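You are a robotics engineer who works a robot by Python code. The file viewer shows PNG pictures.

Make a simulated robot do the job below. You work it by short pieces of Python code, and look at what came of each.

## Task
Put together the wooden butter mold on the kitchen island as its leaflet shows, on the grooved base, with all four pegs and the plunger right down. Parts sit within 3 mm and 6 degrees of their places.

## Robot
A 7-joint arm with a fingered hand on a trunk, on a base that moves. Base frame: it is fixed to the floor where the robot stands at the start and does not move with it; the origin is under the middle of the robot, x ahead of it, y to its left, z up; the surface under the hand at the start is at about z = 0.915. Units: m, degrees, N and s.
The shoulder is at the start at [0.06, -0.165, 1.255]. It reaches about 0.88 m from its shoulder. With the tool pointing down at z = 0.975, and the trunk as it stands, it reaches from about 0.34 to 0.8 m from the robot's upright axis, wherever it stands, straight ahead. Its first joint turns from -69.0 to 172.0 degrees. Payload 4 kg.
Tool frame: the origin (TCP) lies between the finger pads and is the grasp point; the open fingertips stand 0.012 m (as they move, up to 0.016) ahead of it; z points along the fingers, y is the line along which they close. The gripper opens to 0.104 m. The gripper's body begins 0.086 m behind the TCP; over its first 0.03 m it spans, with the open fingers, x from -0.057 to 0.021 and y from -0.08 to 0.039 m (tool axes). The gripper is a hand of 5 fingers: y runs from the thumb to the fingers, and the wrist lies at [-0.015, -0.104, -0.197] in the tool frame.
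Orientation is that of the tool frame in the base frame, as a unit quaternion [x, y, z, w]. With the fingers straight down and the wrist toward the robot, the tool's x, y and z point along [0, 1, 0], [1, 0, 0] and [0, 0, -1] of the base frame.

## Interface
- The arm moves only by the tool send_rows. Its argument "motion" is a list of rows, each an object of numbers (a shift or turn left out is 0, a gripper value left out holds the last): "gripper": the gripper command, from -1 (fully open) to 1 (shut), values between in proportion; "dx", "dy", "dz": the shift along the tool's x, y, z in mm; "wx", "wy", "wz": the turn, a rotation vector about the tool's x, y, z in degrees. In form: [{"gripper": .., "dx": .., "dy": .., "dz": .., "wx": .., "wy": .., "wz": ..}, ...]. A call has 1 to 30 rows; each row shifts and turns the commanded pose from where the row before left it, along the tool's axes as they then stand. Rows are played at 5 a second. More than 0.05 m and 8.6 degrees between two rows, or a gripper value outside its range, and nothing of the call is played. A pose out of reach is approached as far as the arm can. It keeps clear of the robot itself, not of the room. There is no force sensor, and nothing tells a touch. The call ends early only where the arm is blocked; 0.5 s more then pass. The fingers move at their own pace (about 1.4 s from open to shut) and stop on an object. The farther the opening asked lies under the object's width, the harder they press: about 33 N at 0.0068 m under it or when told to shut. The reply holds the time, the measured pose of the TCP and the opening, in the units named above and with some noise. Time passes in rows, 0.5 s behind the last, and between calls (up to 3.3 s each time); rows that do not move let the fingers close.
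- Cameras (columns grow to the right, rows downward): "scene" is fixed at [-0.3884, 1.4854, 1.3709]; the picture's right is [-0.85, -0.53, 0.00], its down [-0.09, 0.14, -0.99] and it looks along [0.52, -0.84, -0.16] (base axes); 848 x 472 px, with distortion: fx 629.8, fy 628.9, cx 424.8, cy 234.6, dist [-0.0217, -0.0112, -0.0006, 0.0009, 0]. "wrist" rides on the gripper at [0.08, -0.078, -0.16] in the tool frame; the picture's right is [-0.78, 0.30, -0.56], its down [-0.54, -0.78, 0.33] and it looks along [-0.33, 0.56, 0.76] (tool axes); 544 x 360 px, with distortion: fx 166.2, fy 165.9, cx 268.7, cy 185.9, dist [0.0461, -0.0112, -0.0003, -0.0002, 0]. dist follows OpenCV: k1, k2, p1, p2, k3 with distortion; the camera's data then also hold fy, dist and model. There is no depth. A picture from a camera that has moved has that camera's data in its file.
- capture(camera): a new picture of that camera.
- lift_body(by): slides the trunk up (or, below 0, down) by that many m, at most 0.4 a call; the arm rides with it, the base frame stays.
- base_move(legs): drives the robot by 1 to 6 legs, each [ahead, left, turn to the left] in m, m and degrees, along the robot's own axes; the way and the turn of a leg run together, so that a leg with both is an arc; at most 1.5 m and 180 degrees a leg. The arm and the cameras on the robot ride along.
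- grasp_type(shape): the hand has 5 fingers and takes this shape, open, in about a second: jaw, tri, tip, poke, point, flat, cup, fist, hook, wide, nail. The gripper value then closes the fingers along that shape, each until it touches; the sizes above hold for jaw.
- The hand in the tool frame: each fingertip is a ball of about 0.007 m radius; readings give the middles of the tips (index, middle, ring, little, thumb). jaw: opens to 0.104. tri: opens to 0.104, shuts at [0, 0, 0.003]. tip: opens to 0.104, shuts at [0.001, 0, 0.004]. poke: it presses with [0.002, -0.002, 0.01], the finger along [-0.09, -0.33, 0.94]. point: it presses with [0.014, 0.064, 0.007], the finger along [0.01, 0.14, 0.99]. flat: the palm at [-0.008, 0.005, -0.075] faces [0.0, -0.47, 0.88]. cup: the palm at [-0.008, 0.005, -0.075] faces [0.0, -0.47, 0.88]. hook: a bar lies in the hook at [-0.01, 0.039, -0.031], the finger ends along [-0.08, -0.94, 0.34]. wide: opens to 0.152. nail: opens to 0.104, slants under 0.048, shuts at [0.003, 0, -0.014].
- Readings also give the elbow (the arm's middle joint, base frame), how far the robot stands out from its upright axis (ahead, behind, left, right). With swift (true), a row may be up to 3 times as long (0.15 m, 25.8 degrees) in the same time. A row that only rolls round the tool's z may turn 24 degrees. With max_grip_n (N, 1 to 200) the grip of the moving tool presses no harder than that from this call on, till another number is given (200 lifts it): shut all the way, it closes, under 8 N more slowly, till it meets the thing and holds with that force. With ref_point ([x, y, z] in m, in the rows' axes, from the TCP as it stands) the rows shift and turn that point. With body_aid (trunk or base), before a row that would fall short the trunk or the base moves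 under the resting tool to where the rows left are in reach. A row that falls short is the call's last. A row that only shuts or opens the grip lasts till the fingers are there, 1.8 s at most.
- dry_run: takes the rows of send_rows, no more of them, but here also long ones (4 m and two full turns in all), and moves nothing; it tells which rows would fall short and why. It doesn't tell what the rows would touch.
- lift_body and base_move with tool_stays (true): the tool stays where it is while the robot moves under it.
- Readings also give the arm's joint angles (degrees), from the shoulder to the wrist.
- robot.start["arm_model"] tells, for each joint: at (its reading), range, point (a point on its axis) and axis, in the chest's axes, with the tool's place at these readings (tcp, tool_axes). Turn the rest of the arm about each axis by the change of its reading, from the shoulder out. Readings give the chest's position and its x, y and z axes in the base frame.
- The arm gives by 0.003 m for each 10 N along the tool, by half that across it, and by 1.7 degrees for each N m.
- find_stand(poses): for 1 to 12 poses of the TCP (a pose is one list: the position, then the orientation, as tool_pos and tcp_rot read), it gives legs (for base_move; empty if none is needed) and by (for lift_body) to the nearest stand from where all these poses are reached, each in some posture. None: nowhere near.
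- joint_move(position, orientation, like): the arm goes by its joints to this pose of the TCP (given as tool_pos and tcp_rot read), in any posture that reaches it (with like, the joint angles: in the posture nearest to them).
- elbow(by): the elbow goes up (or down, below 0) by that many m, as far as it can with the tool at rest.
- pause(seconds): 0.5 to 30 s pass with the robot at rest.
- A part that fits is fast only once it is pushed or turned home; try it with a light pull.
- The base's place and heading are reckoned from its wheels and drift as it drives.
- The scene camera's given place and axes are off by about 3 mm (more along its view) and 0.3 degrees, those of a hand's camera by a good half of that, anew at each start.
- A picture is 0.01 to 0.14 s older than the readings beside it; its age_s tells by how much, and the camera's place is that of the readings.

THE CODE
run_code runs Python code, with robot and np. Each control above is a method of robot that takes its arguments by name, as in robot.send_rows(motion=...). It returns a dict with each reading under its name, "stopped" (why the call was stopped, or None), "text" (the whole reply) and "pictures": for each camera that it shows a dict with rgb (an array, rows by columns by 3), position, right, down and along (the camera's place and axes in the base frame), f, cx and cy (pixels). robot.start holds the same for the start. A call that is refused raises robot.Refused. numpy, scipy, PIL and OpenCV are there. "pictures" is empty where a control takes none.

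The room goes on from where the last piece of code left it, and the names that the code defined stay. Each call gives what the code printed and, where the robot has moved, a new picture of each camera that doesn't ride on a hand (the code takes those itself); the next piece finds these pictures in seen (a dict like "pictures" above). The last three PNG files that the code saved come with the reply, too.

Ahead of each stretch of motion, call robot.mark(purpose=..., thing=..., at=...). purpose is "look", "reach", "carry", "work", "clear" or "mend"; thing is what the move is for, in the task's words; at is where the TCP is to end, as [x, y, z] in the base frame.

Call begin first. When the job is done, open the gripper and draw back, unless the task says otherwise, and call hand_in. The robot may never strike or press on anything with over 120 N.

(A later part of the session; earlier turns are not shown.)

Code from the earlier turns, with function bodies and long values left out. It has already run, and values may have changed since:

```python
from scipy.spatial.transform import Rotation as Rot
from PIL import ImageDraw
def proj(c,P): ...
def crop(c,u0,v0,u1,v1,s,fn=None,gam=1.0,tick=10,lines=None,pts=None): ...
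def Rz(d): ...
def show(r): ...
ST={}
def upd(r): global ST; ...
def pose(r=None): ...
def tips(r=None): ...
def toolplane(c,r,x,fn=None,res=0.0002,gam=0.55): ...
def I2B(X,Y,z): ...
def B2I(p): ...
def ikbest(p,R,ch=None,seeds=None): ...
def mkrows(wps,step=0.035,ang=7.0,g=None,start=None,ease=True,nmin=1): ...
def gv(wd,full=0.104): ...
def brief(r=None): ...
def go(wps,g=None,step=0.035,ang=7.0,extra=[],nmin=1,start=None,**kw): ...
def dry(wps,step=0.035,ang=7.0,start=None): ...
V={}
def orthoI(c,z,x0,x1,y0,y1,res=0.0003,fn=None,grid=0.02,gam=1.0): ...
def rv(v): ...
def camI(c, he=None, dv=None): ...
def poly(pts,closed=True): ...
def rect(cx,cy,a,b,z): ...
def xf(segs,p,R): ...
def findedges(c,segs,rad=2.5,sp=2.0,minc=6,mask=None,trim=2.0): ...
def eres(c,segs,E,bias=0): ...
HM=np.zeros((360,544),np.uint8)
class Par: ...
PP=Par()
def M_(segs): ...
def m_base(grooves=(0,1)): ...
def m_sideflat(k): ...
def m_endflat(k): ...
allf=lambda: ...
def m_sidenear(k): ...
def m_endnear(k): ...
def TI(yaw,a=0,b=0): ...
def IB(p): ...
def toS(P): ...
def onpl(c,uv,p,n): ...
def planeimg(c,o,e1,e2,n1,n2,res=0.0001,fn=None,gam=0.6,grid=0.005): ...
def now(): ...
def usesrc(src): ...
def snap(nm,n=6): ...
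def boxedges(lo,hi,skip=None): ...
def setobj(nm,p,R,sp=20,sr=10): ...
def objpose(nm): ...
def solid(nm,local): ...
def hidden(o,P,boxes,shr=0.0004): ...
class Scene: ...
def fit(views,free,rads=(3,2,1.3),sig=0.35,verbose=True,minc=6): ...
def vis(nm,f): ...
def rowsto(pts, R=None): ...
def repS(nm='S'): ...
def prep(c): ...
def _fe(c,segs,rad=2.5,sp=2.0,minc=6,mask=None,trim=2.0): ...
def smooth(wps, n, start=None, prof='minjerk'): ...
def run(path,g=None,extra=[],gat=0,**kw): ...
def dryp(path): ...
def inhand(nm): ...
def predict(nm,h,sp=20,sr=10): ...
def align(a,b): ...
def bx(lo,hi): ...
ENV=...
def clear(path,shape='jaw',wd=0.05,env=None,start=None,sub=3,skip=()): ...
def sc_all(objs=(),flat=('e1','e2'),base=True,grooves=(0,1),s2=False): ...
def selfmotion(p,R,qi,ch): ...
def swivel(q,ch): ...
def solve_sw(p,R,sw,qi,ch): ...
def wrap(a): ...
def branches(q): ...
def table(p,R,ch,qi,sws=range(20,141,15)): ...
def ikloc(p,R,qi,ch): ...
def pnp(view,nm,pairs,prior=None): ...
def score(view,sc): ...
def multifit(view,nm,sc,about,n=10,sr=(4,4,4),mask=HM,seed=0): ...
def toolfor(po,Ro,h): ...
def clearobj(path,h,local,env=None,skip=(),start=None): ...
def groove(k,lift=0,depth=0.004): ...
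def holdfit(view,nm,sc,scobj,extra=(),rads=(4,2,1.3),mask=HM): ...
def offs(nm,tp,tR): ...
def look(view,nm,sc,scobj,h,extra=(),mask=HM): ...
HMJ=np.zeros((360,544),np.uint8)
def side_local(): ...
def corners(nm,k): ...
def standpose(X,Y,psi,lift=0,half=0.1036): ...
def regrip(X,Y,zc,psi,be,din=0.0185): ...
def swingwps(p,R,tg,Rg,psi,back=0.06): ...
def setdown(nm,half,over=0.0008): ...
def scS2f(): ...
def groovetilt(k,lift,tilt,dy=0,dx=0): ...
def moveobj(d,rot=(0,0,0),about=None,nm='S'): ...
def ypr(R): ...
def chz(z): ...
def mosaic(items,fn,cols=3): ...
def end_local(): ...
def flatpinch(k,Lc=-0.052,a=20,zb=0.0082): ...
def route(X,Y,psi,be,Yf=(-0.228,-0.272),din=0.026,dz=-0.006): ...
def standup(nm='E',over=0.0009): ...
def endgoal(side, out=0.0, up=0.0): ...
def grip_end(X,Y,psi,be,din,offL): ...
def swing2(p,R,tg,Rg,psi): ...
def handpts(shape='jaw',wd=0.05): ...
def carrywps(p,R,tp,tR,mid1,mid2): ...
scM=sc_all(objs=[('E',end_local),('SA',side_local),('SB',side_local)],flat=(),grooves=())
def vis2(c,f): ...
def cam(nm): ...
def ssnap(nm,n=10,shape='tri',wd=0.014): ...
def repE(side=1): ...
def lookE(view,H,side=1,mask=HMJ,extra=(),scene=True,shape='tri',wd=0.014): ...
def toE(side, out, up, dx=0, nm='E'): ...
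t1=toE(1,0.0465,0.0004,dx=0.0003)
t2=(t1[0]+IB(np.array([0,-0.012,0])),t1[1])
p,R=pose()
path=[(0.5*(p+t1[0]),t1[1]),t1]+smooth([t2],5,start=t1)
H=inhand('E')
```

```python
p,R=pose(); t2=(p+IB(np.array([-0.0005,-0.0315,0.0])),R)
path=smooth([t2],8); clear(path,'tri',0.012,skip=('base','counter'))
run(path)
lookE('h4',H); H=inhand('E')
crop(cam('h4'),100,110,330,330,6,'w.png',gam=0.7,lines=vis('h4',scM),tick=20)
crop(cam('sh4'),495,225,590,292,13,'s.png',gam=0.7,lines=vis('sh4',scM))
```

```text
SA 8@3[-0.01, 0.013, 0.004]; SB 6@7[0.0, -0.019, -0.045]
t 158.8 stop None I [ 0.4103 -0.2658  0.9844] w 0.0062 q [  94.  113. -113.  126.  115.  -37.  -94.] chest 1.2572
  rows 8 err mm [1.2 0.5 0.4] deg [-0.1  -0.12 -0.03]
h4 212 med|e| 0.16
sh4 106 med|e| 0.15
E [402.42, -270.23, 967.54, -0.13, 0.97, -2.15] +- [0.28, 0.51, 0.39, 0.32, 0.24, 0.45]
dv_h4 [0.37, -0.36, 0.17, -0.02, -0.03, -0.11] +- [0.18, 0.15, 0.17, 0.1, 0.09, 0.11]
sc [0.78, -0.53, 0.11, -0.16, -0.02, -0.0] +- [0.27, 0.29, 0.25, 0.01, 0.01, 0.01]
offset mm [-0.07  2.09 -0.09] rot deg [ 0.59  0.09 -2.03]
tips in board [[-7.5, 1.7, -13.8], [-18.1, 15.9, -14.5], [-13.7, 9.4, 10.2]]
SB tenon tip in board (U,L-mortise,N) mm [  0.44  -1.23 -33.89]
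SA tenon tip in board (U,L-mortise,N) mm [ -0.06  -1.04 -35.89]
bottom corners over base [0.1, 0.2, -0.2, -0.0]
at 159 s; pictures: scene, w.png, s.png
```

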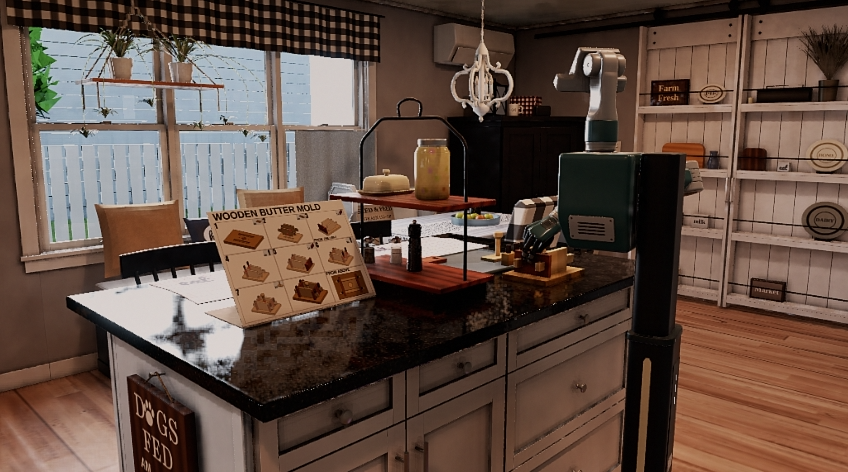

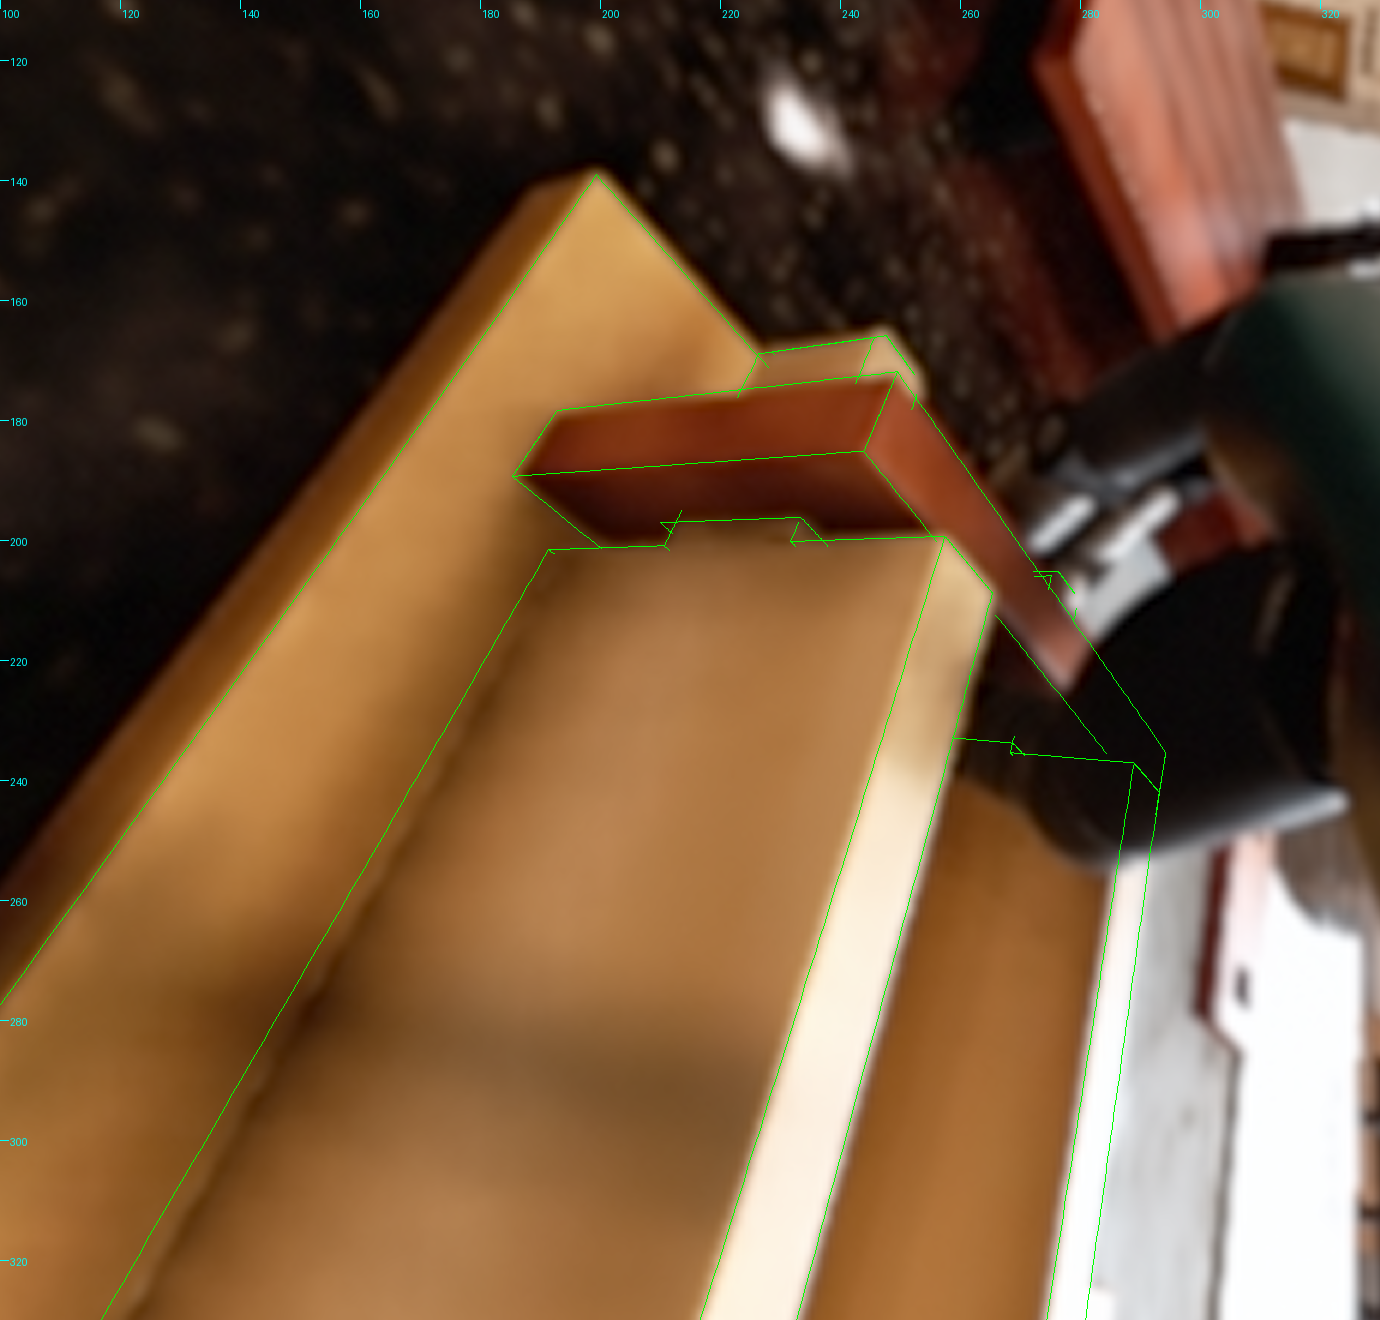

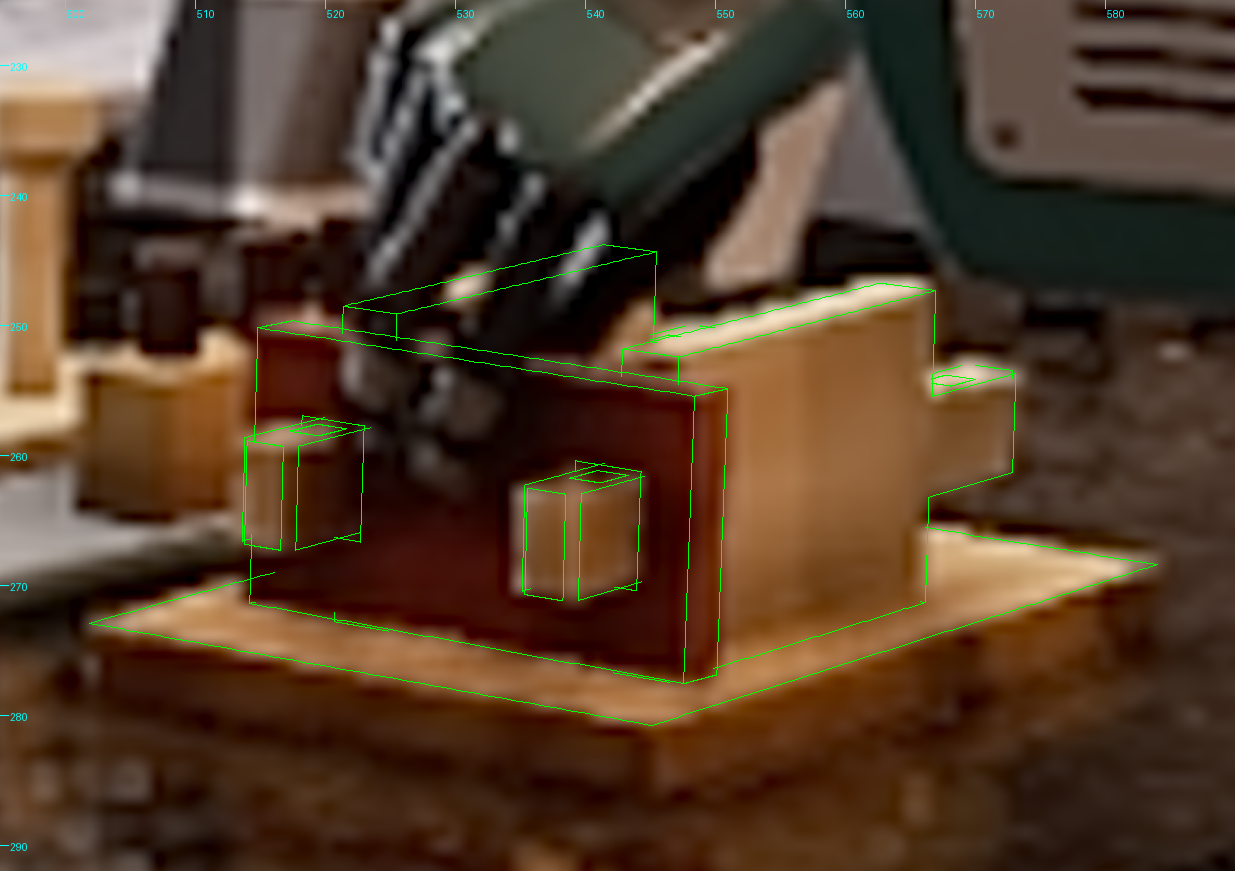

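```python
p,R=pose(); t2=(p+IB(np.array([-0.0006,-0.0042,0.0])),R)
run(smooth([t2],3))
for k in ('SA','SB'): setobj(k,*objpose(k),1.0,0.7); PP.sig[k][2]=0.2; PP.sig[k][3]=0.1
lookE('h5',H,extra=('SA','SB')); H=inhand('E')
crop(cam('h5'),160,140,310,270,9,'w.png',gam=0.7,lines=vis('h5',scM),tick=20)
crop(cam('h5'),160,140,310,270,9,'c.png',gam=0.6,tick=20)
crop(cam('sh5'),495,225,590,292,13,'s.png',gam=0.7,lines=vis('sh5',scM))
```

```text
t 159.7 stop None I [ 0.4085 -0.2698  0.9842] w 0.0063 q [  94.  114. -113.  126.  116.  -38.  -95.] chest 1.2572
  rows 3 err mm [-1.2  0.2 -0.2] deg [0.11 0.01 0.03]
h5 210 med|e| 0.15
sh5 106 med|e| 0.14
E [401.43, -273.33, 967.66, -0.69, 0.28, 1.08] +- [0.29, 0.59, 0.39, 0.32, 0.3, 0.48]
dv_h5 [0.6, -1.39, 0.28, 0.03, 0.0, -0.08] +- [0.28, 0.48, 0.38, 0.17, 0.21, 0.12]
sc [0.85, -0.49, 0.1, -0.16, -0.02, 0.0] +- [0.28, 0.29, 0.25, 0.01, 0.01, 0.01]
SA [442.98, -339.53, 967.84, 0.0, 0.23, -0.07] +- [0.77, 0.74, 0.19, 0.1, 0.5, 0.5]
SB [362.39, -339.54, 967.64, -0.02, 0.29, 0.05] +- [0.36, 0.42, 0.18, 0.1, 0.34, 0.23]
offset mm [-1.55 -0.39  0.03] rot deg [ 0.    0.37 -0.92]
tips in board [[-7.4, 1.2, -12.8], [-18.0, 15.3, -13.1], [-13.3, 8.3, 11.4]]
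SB tenon tip in board (U,L-mortise,N) mm [  0.47   0.76 -36.63]
SA tenon tip in board (U,L-mortise,N) mm [ -0.57   1.21 -38.21]
bottom corners over base [0.5, 0.5, -0.3, -0.3]
at 160 s; pictures: scene, w.png, c.png, s.png
```

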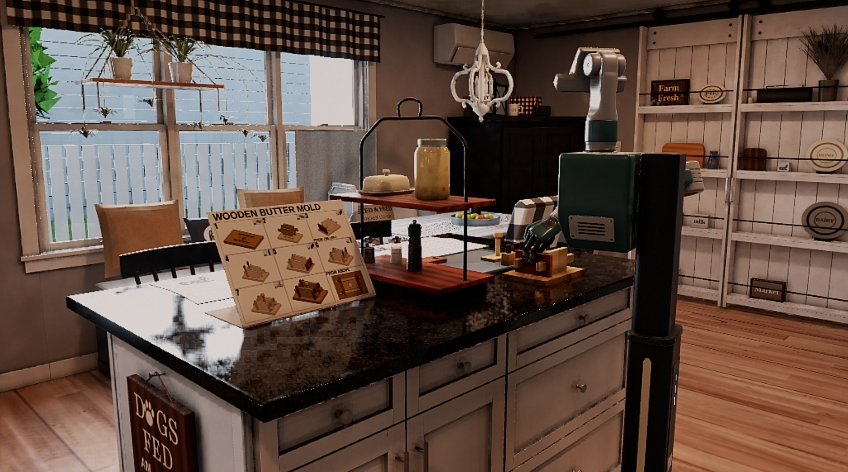

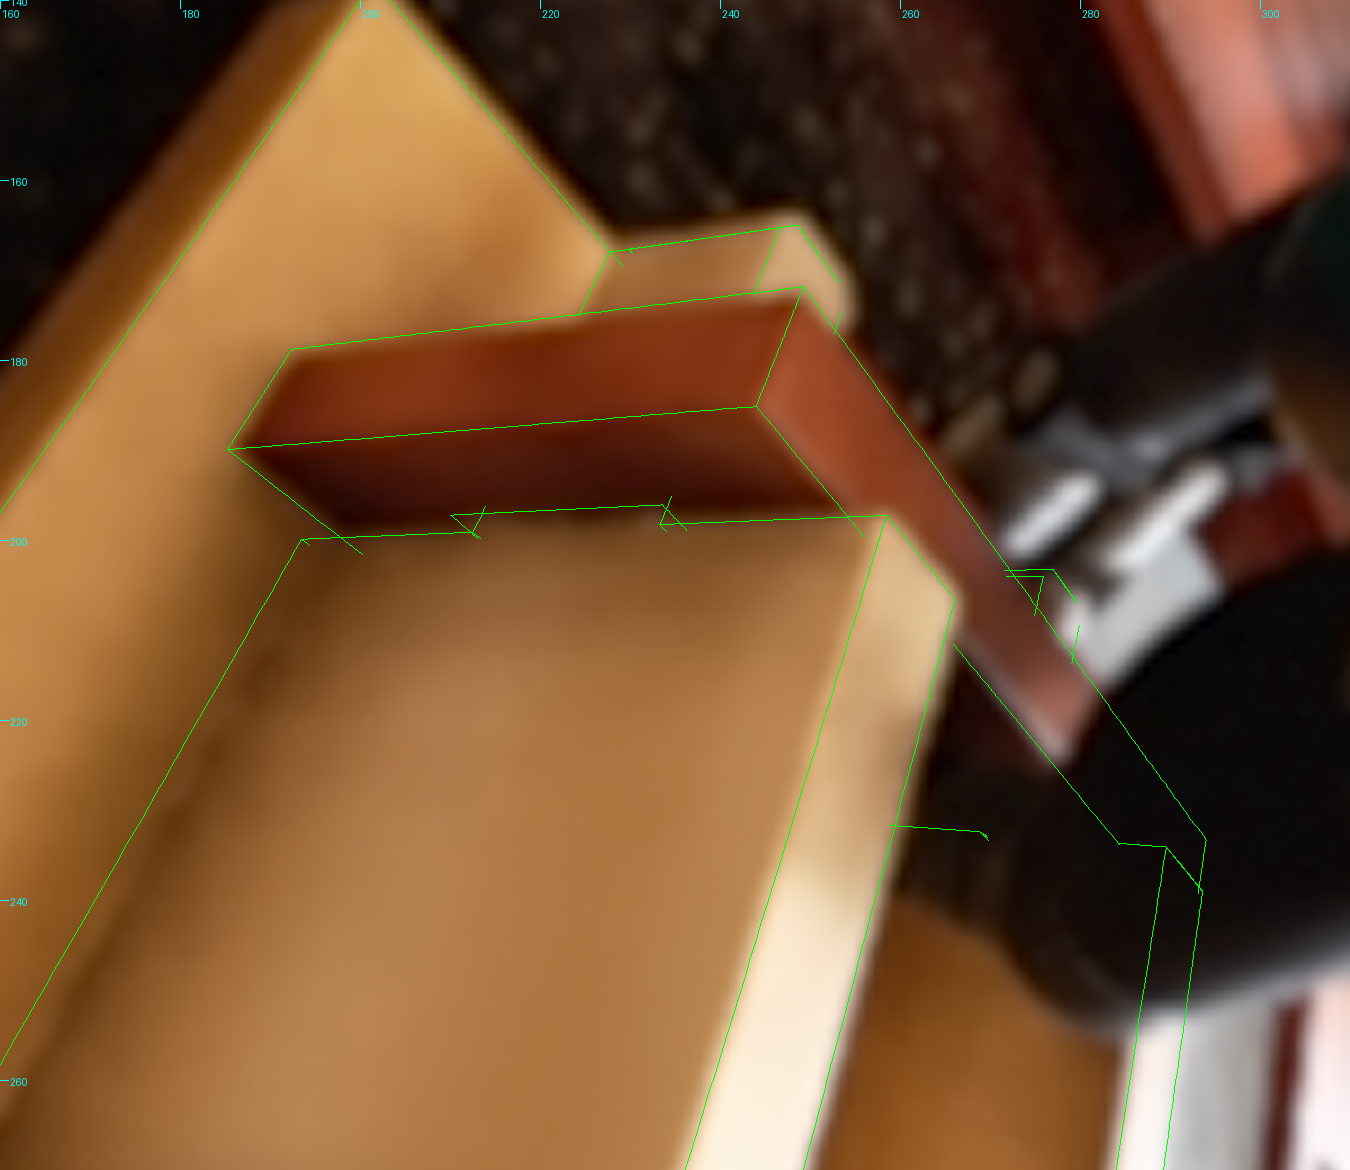

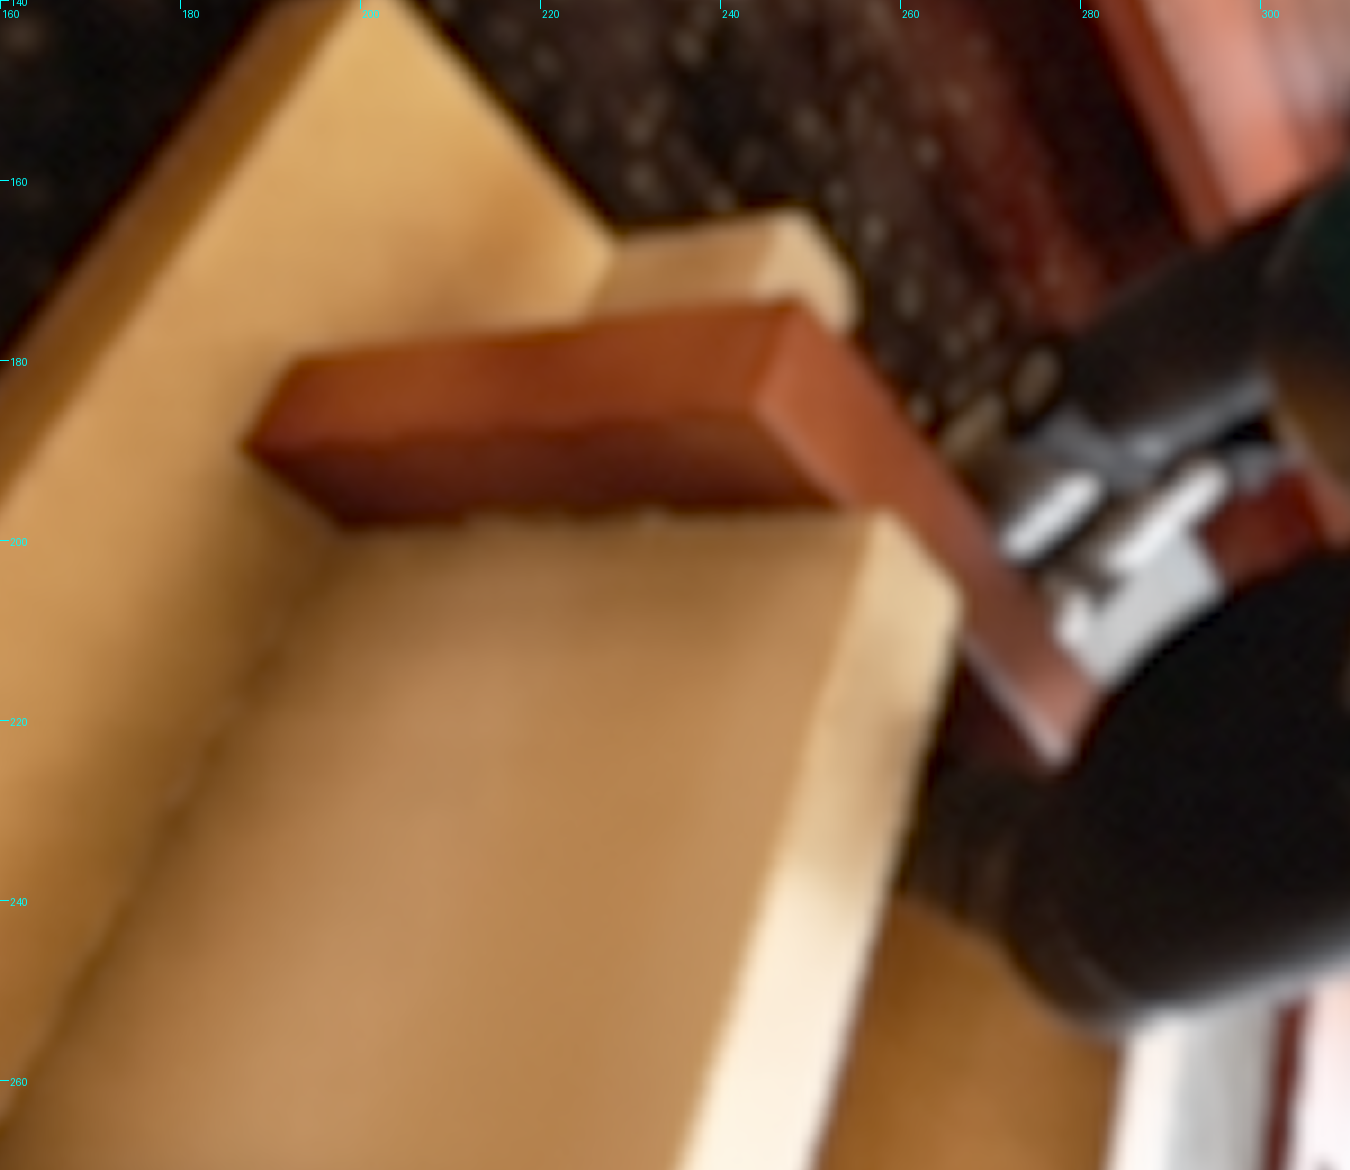

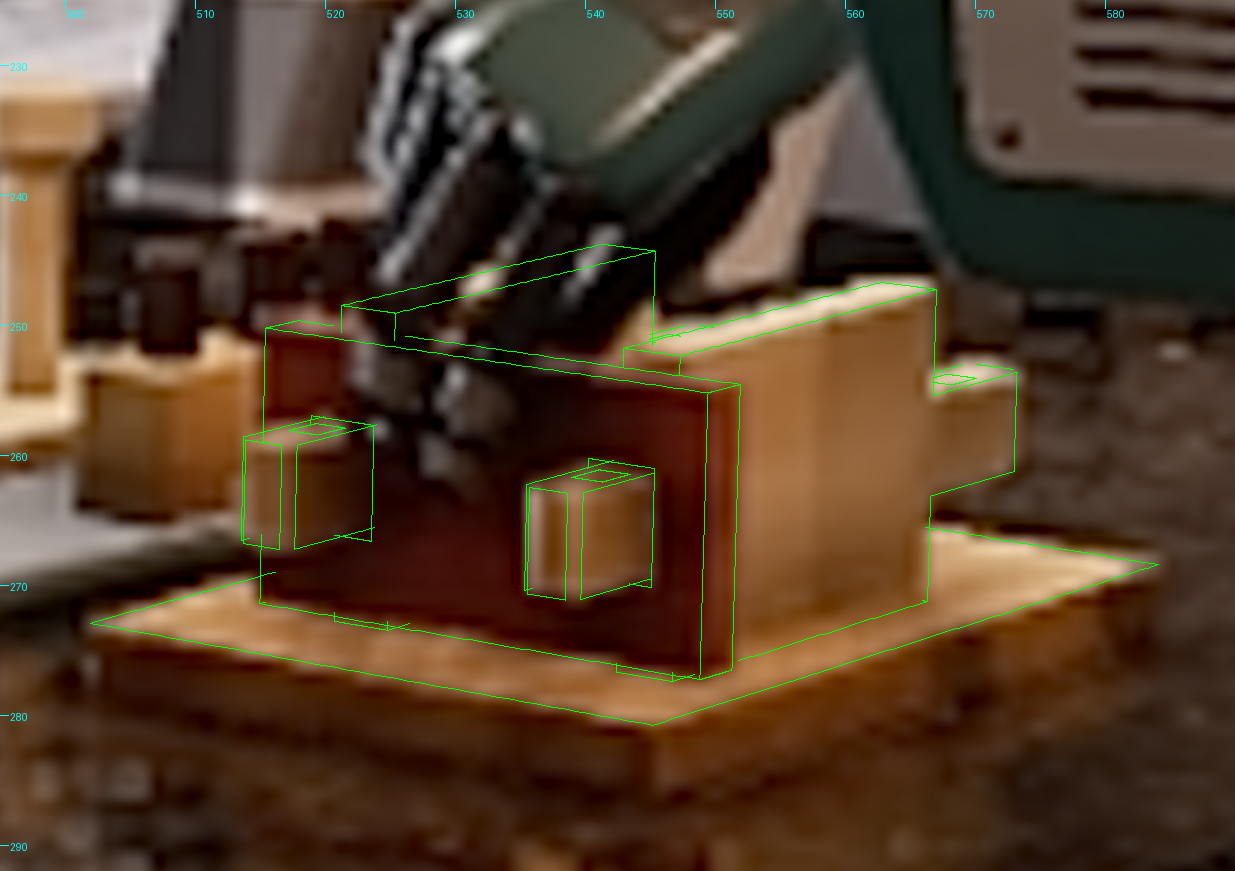

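```python
setobj('EL',*objpose('E'),1,1)
PP.add('head',[14.5,10.5,24,993.0],[2,2,3,3])   # across, along, height, top z
for k,(x,y) in enumerate([(572.3,-386.0),(570.7,-423.5),(569.1,-461),(567.5,-498.5)]): PP.add('p%d'%(k+1),[x,y,-2.4],[3,3,3])
def sc_rack(ks=(1,2,3,4)):
    def f():
        e=[];b=[]; a,l,h,zt=PP['head']
        for k in ks:
            x,y,w=PP['p%d'%k]; c=np.array([x,y,zt-h/2]); R=Rz(w)
            e+=[((R@u+c)/1000,(R@v+c)/1000) for u,v in boxedges((-a/2,-l/2,-h/2),(a/2,l/2,h/2))]
            b.append((c/1000,np.array([a,l,h])/2000,R))
        return e,b
    return Scene(f)
scR=sc_rack(); vs=['g8','g9','b2','b3','d2','a8','d1','f0']
for k in vs: PP.add('dv_'+k,[0]*6,[.7,.7,.7,.15,.15,.15])
fit({k:(scR,HM) for k in vs},['head','p1','p2','p3','p4']+['dv_'+k for k in vs],rads=(2.5,1.8,1.3),verbose=1)
its=[]
for k in vs[:6]:
    c=cam(k); u,v=proj(c,np.array([0.57,-0.44,0.985])); im=crop(c,u-60,v-45,u+60,v+45,5,gam=0.7,lines=vis(k,scR)); ImageDraw.Draw(im).text((30,30),k,fill=(255,255,0)); its.append(im)
mosaic(its,'c.png')
```

```text
g8 103 med|e| 0.13
g9 164 med|e| 0.16
b2 73 med|e| 0.19
b3 95 med|e| 0.15
d2 103 med|e| 0.17
a8 65 med|e| 0.14
d1 34 med|e| 0.15
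f0 9 med|e| 0.08
head [15.22, 9.42, 30.93, 994.2] +- [0.11, 0.12, 0.21, 0.8]
p1 [572.46, -383.71, -2.98] +- [0.5, 0.6, 1.07]
p2 [570.54, -423.22, -3.08] +- [0.5, 0.73, 0.92]
p3 [568.62, -462.78, -2.81] +- [0.51, 0.89, 1.03]
p4 [566.73, -502.24, -1.21] +- [0.53, 1.07, 1.47]
at 160 s; pictures: c.png
```

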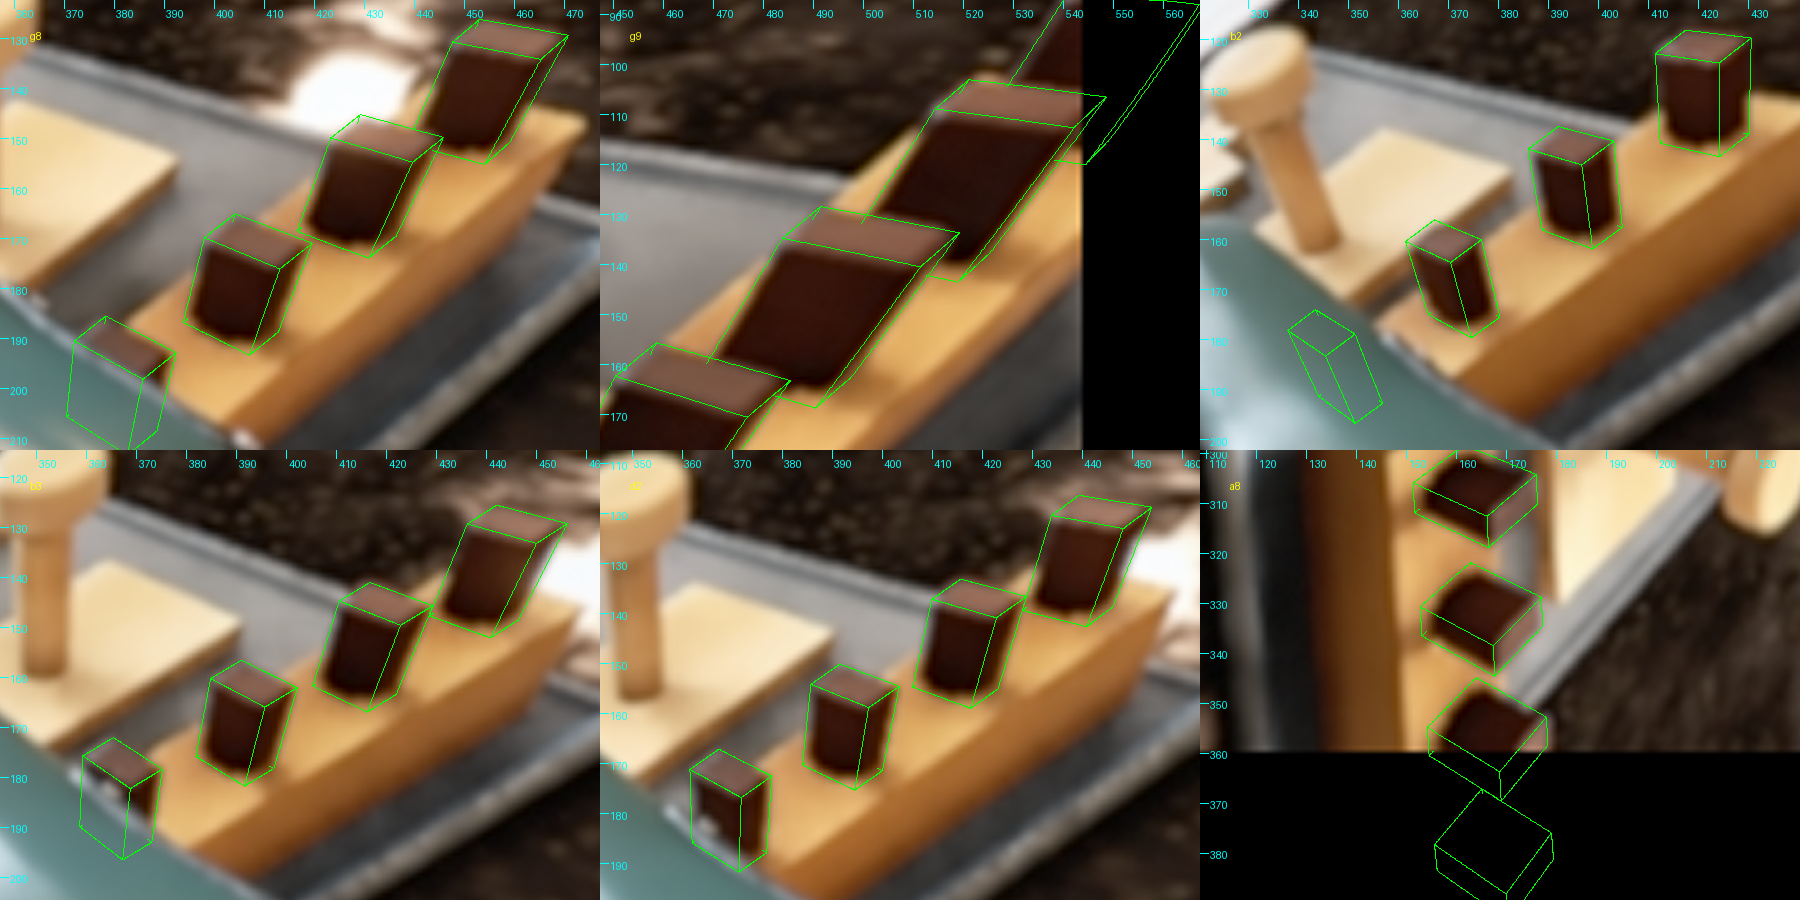

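```python
def hole(nm,side):
    ps,Rs=objpose(nm); return ps-side*Rs[:,1]*PP['hole'][0]/1000-Rs[:,0]*PP['sideD'][2]/2000
for nm in ('SA','SB'):
    for side in (1,-1): print(nm,side,hole(nm,side).round(4))
qs=np.array([76,101,-129,134,-1,-52,77.])
for z in (1.257,1.33,1.41):
  for nm,side,a in (('SA',1,10),('SB',1,10),('SB',1,0),('SA',-1,-10),('SB',-1,-10),('SB',-1,0)):
    out=[]
    for dz in (0.027,0.075):
        q,e,m=ikloc(IB(hole(nm,side)+[0,0,dz]),TI(0,a),qs,chz(z)); out.append('%s e%.3f m%.0f'%(q.round().astype(int).tolist(),e,m))
    print(z,nm,side,a,out)
```

```text
SA 1 [ 0.4432 -0.2586  0.9807]
SA -1 [ 0.4429 -0.4205  0.9806]
SB 1 [ 0.3631 -0.2586  0.9803]
SB -1 [ 0.362  -0.4205  0.9806]
1.257 SA 1 10 ['[95, 95, -107, 139, 43, -70, 61] e0.000 m5', '[100, 96, -101, 140, 53, -76, 56] e0.000 m4']
1.257 SB 1 10 ['[138, 117, -139, 144, 50, -83, 39] e0.034 m0', '[149, 116, -135, 144, 61, -95, 37] e0.037 m0']
1.257 SB 1 0 ['[131, 125, -130, 144, 56, -75, 34] e0.020 m0', '[146, 125, -128, 144, 65, -91, 32] e0.024 m0']
1.257 SA -1 -10 ['[94, 116, -103, 111, 91, -44, 7] e0.000 m31', '[107, 117, -102, 112, 90, -58, 8] e0.000 m30']
1.257 SB -1 -10 ['[83, 129, -99, 120, 98, -39, -1] e0.000 m18', '[95, 131, -94, 121, 97, -54, 1] e0.000 m16']
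1.257 SB -1 0 ['[73, 128, -94, 126, 80, -34, 14] e0.000 m18', '[91, 130, -91, 127, 84, -53, 9] e0.000 m17']
1.33 SA 1 10 ['[88, 90, -117, 135, 28, -63, 72] e0.000 m9', '[84, 94, -102, 138, 38, -67, 65] e0.000 m6']
1.33 SB 1 10 ['[111, 107, -143, 144, 23, -65, 63] e0.013 m0', '[131, 116, -141, 144, 42, -76, 43] e0.029 m0']
1.33 SB 1 0 ['[80, 108, -116, 144, 23, -49, 73] e0.000 m0', '[124, 124, -133, 144, 49, -67, 39] e0.015 m0']
1.33 SA -1 -10 ['[102, 114, -121, 107, 86, -35, 6] e0.000 m26', '[95, 115, -108, 110, 90, -41, 6] e0.000 m32']
1.33 SB -1 -10 ['[85, 124, -113, 116, 93, -27, -2] e0.000 m23', '[81, 127, -103, 119, 97, -33, -2] e0.000 m20']
1.33 SB -1 0 ['[39, 120, -89, 123, 24, -10, 75] e0.000 m21', '[63, 126, -94, 125, 74, -24, 21] e0.000 m19']
1.41 SA 1 10 ['[78, 82, -122, 126, 13, -57, 87] e0.000 m18', '[85, 87, -120, 132, 22, -60, 78] e0.000 m12']
1.41 SB 1 10 ['[68, 89, -122, 137, 0, -62, 93] e0.000 m7', '[77, 96, -122, 143, 9, -63, 83] e0.000 m1']
1.41 SB 1 0 ['[68, 95, -122, 135, -1, -46, 96] e0.000 m9', '[78, 104, -122, 141, 13, -47, 81] e0.000 m3']
1.41 SA -1 -10 ['[81, 102, -123, 100, 94, -11, 4] e0.000 m24', '[94, 110, -122, 105, 88, -26, 6] e0.000 m25']
1.41 SB -1 -10 ['[60, 110, -113, 109, 9, 1, 88] e0.000 m34', '[89, 123, -120, 114, 90, -24, -2] e0.000 m24']
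1.41 SB -1 0 ['[65, 111, -116, 115, 13, -13, 77] e0.000 m29', '[56, 116, -103, 120, 32, -13, 60] e0.000 m24']
at 160 s; pictures: none, as the robot has not moved
```

```python
p,R=pose(); t=(p+IB(np.array([0.004,0,0.05])),TI(89,26))
path=smooth([(p+[0,0,0.025],R),t],6); clear(path,'tri',0.028,skip=('base','counter'))
robot.mark(purpose='clear',thing='first end board',at=t[0].tolist())
upd(robot.send_rows(motion=[{'gripper':gv(0.028)}]+rowsto(path))); brief()
upd(robot.grasp_type(shape='tip')); brief()
def scene_mold(*nms): return sc_all(objs=[('SA',side_local),('SB',side_local)]+[(n,end_local) for n in nms],flat=(),grooves=())
scL=scene_mold('EL')
snap('i1'); ssnap('si1',shape='tip',wd=0.1)
for k in ('SA','SB','EL'): setobj(k,*objpose(k),1.0,0.7); PP.sig[k][2]=0.2
PP.add('dv_i1',[0]*6,[1,1,1,.3,.3,.3]); PP.add('sc',PP['sc'],[.3,.3,.3,.01,.01,.01])
fit({'i1':(scL,HM),'si1':(scL,V['si1']['mask'])},['EL','SA','SB','dv_i1','sc'],rads=(2,1.5,1.1),verbose=2); offs('EL',*endgoal(1))
crop(cam('i1'),100,130,330,360,6,'w.png',gam=0.7,lines=vis('i1',scL),tick=20)
crop(cam('si1'),495,225,590,292,13,'s.png',gam=0.7,lines=vis('si1',scL))
```

```text
SA 9@0[-0.01, 0.021, 0.004]; SB 6@0[0.0, -0.022, -0.045]
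t 162.7 stop None I [ 0.4137 -0.2696  1.0344] w 0.0281 q [  96.  112. -102.  127.  113.  -51.  -84.] chest 1.2594
t 163.6 stop None I [ 0.4136 -0.2696  1.0343] w 0.0973 q [  96.  112. -102.  127.  113.  -51.  -84.] chest 1.2594
i1 315 med|e| 0.14
si1 113 med|e| 0.11
EL [401.51, -272.71, 967.62, -0.19, -0.14, 0.56] +- [0.22, 0.3, 0.18, 0.28, 0.26, 0.2]
SA [442.18, -339.87, 967.83, -0.0, 0.25, 0.11] +- [0.3, 0.34, 0.19, 0.26, 0.33, 0.28]
SB [362.19, -339.34, 967.66, 0.11, -0.63, 0.01] +- [0.17, 0.35, 0.18, 0.23, 0.26, 0.16]
dv_i1 [0.19, -1.05, -0.04, -0.06, 0.05, -0.18] +- [0.31, 0.46, 0.29, 0.17, 0.18, 0.1]
sc [0.84, -0.5, 0.11, -0.16, -0.02, 0.0] +- [0.27, 0.29, 0.25, 0.01, 0.01, 0.01]
offset mm [-0.9   0.29 -0.01] rot deg [-0.19  0.23 -0.37]
at 173 s; pictures: scene, w.png, s.png
```

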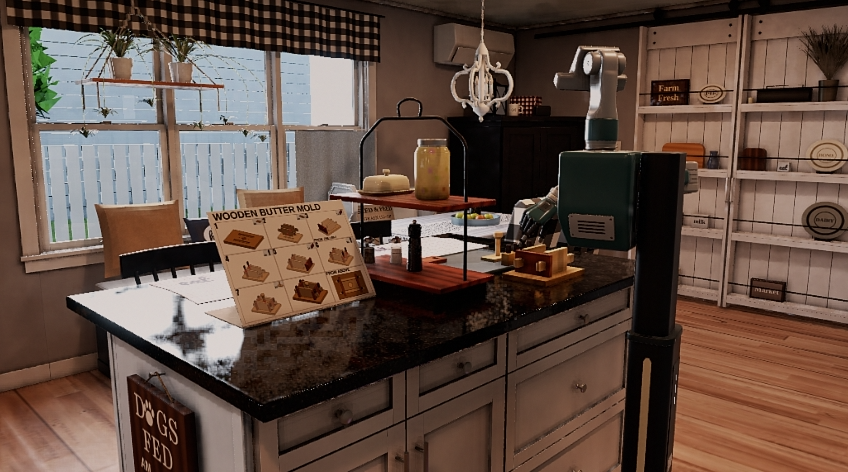

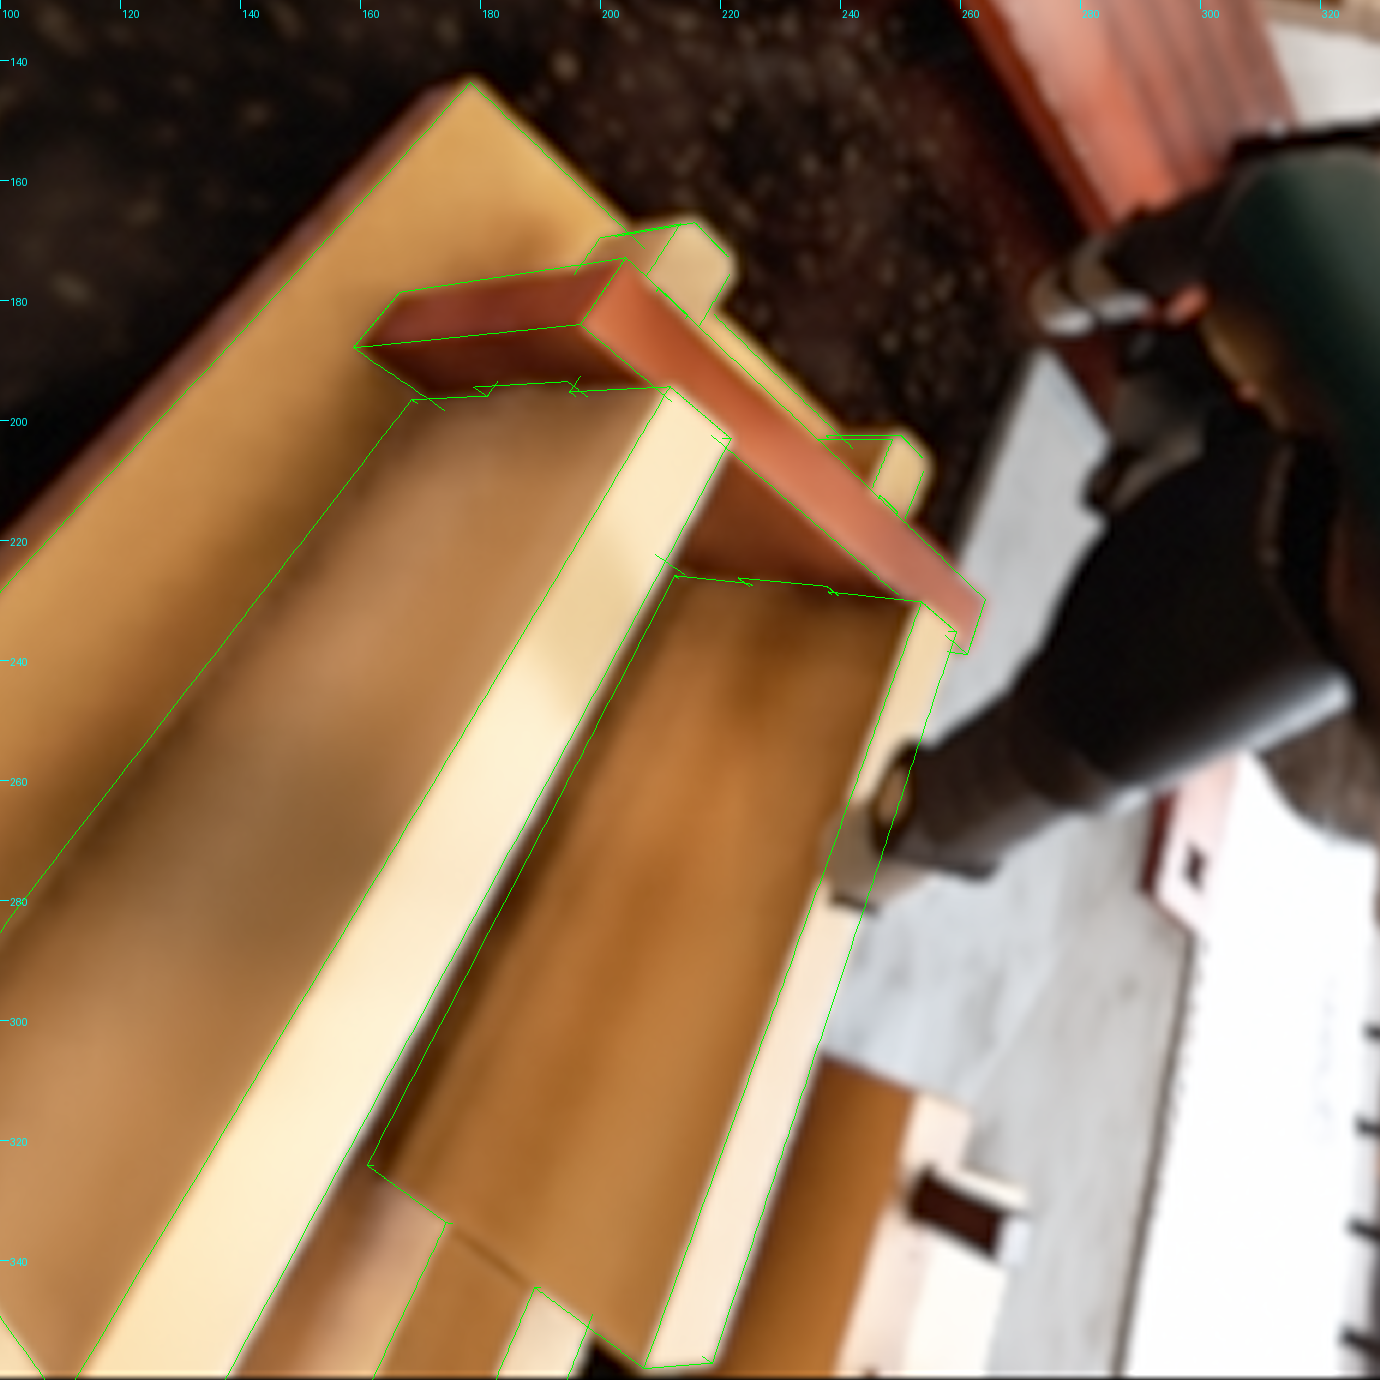

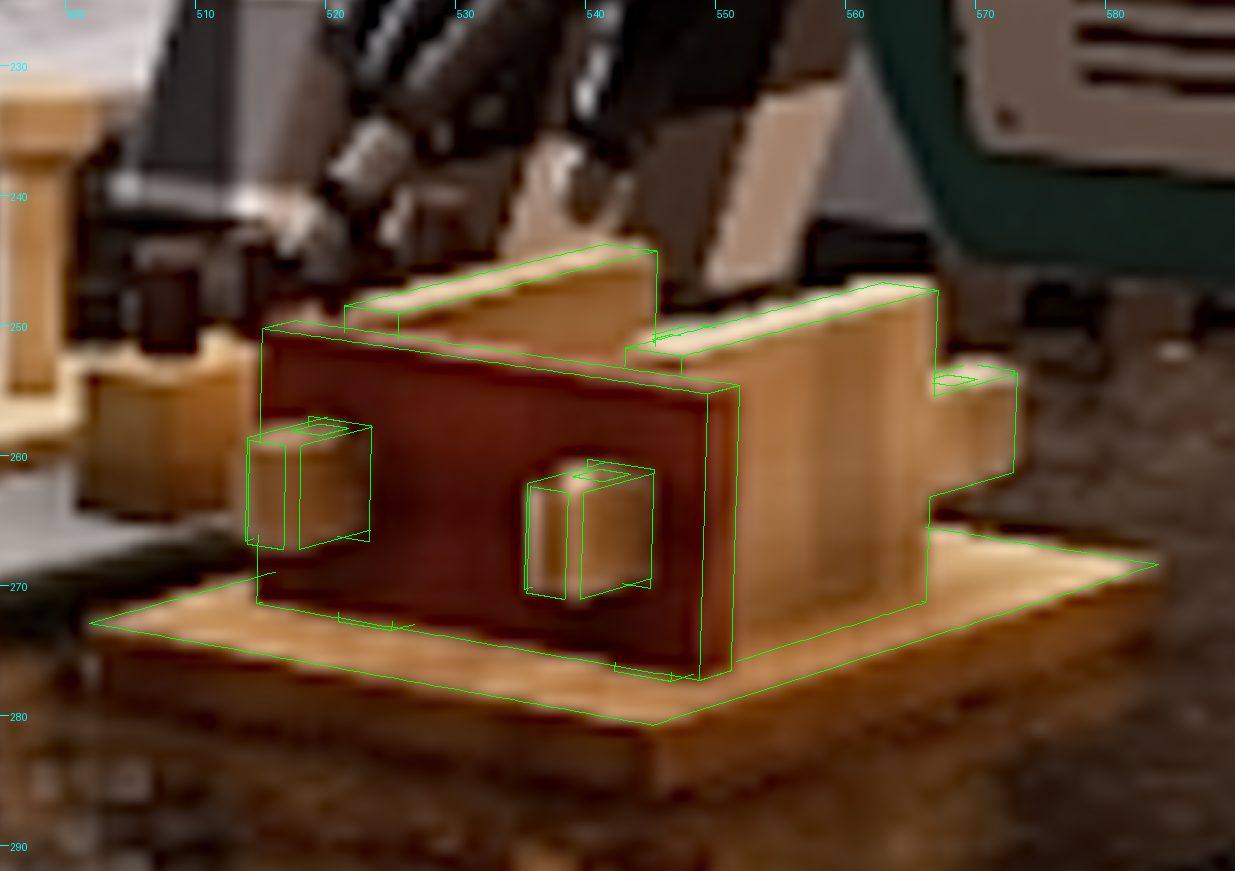

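```python
ENV['EL']=solid('EL',end_local)[1]; ENV['SA']=solid('SA',side_local)[1]; ENV['SB']=solid('SB',side_local)[1]
ENV['rack']=[bx((0.552,-0.525,0.92),(0.592,-0.36,0.964))]
def pegbox(k):
    x,y,w=PP['p%d'%k]; a,l,h,zt=PP['head']; return (np.array([x,y,zt-h/2])/1000,np.array([a,l,h])/2000,Rz(w))
ENV['pegs']=[pegbox(k) for k in (2,3,4)]
def pegpinch(k,a=15,depth=0.0055,yaw=90):
    x,y,w=PP['p%d'%k]; R=TI(yaw-2.8,a); return IB(np.array([x/1000,y/1000,PP['head'][3]/1000-depth]))-R@[0,-0.0008,0.0037],R
pk,Rk=pegpinch(1); p,R=pose()
path=smooth([(IB(np.array([0.52,-0.35,1.04])),TI(88,19)),(pk+[0,0,0.022],Rk)],9); clear(path,'tip',0.05); clear([(pk,Rk)],'tip',0.022,start=path[-1]); dryp(path+[(pk,Rk)])
robot.mark(purpose='reach',thing='first peg',at=pk.tolist())
run(path,g=gv(0.024)); print(np.round(np.array(ST['fingertips'])*1000,1))
snap('j1'); PP.add('dv_j1',[0]*6,[1.5,1.5,1.5,.1,.1,.1])
crop(cam('j1'),170,150,330,340,7,'w.png',gam=0.6,lines=vis('j1',scR),tick=20,pts=list(B2I(tips())[[0,4]]))
```

```text
rack 40@8; pegs 11@8[0.0, -0.032, 0.003]; plunger 47@8; SA 20@1; SB 44@0; EL 25@2
tray 59@0; rack 17@0; pegs 8@0[0.0, -0.02, -0.01]; plunger 40@0
every row is in reach

t 178.5 stop None I [ 0.5698 -0.3854  1.0145] w 0.023 q [  93.   83. -102.   74.  132.  -69. -102.] chest 1.2605
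  rows 9 err mm [-1.7 -2.6  0.2] deg [-0.05  0.07  0.23]
[[  0.6  18.7   4.4]
 [ -8.4  -3.2 -47.2]
 [-24.2  -7.  -56.1]
 [-36.   -9.1 -61.3]
 [ -0.8 -20.6   3.2]]
at 179 s; pictures: scene, w.png
```

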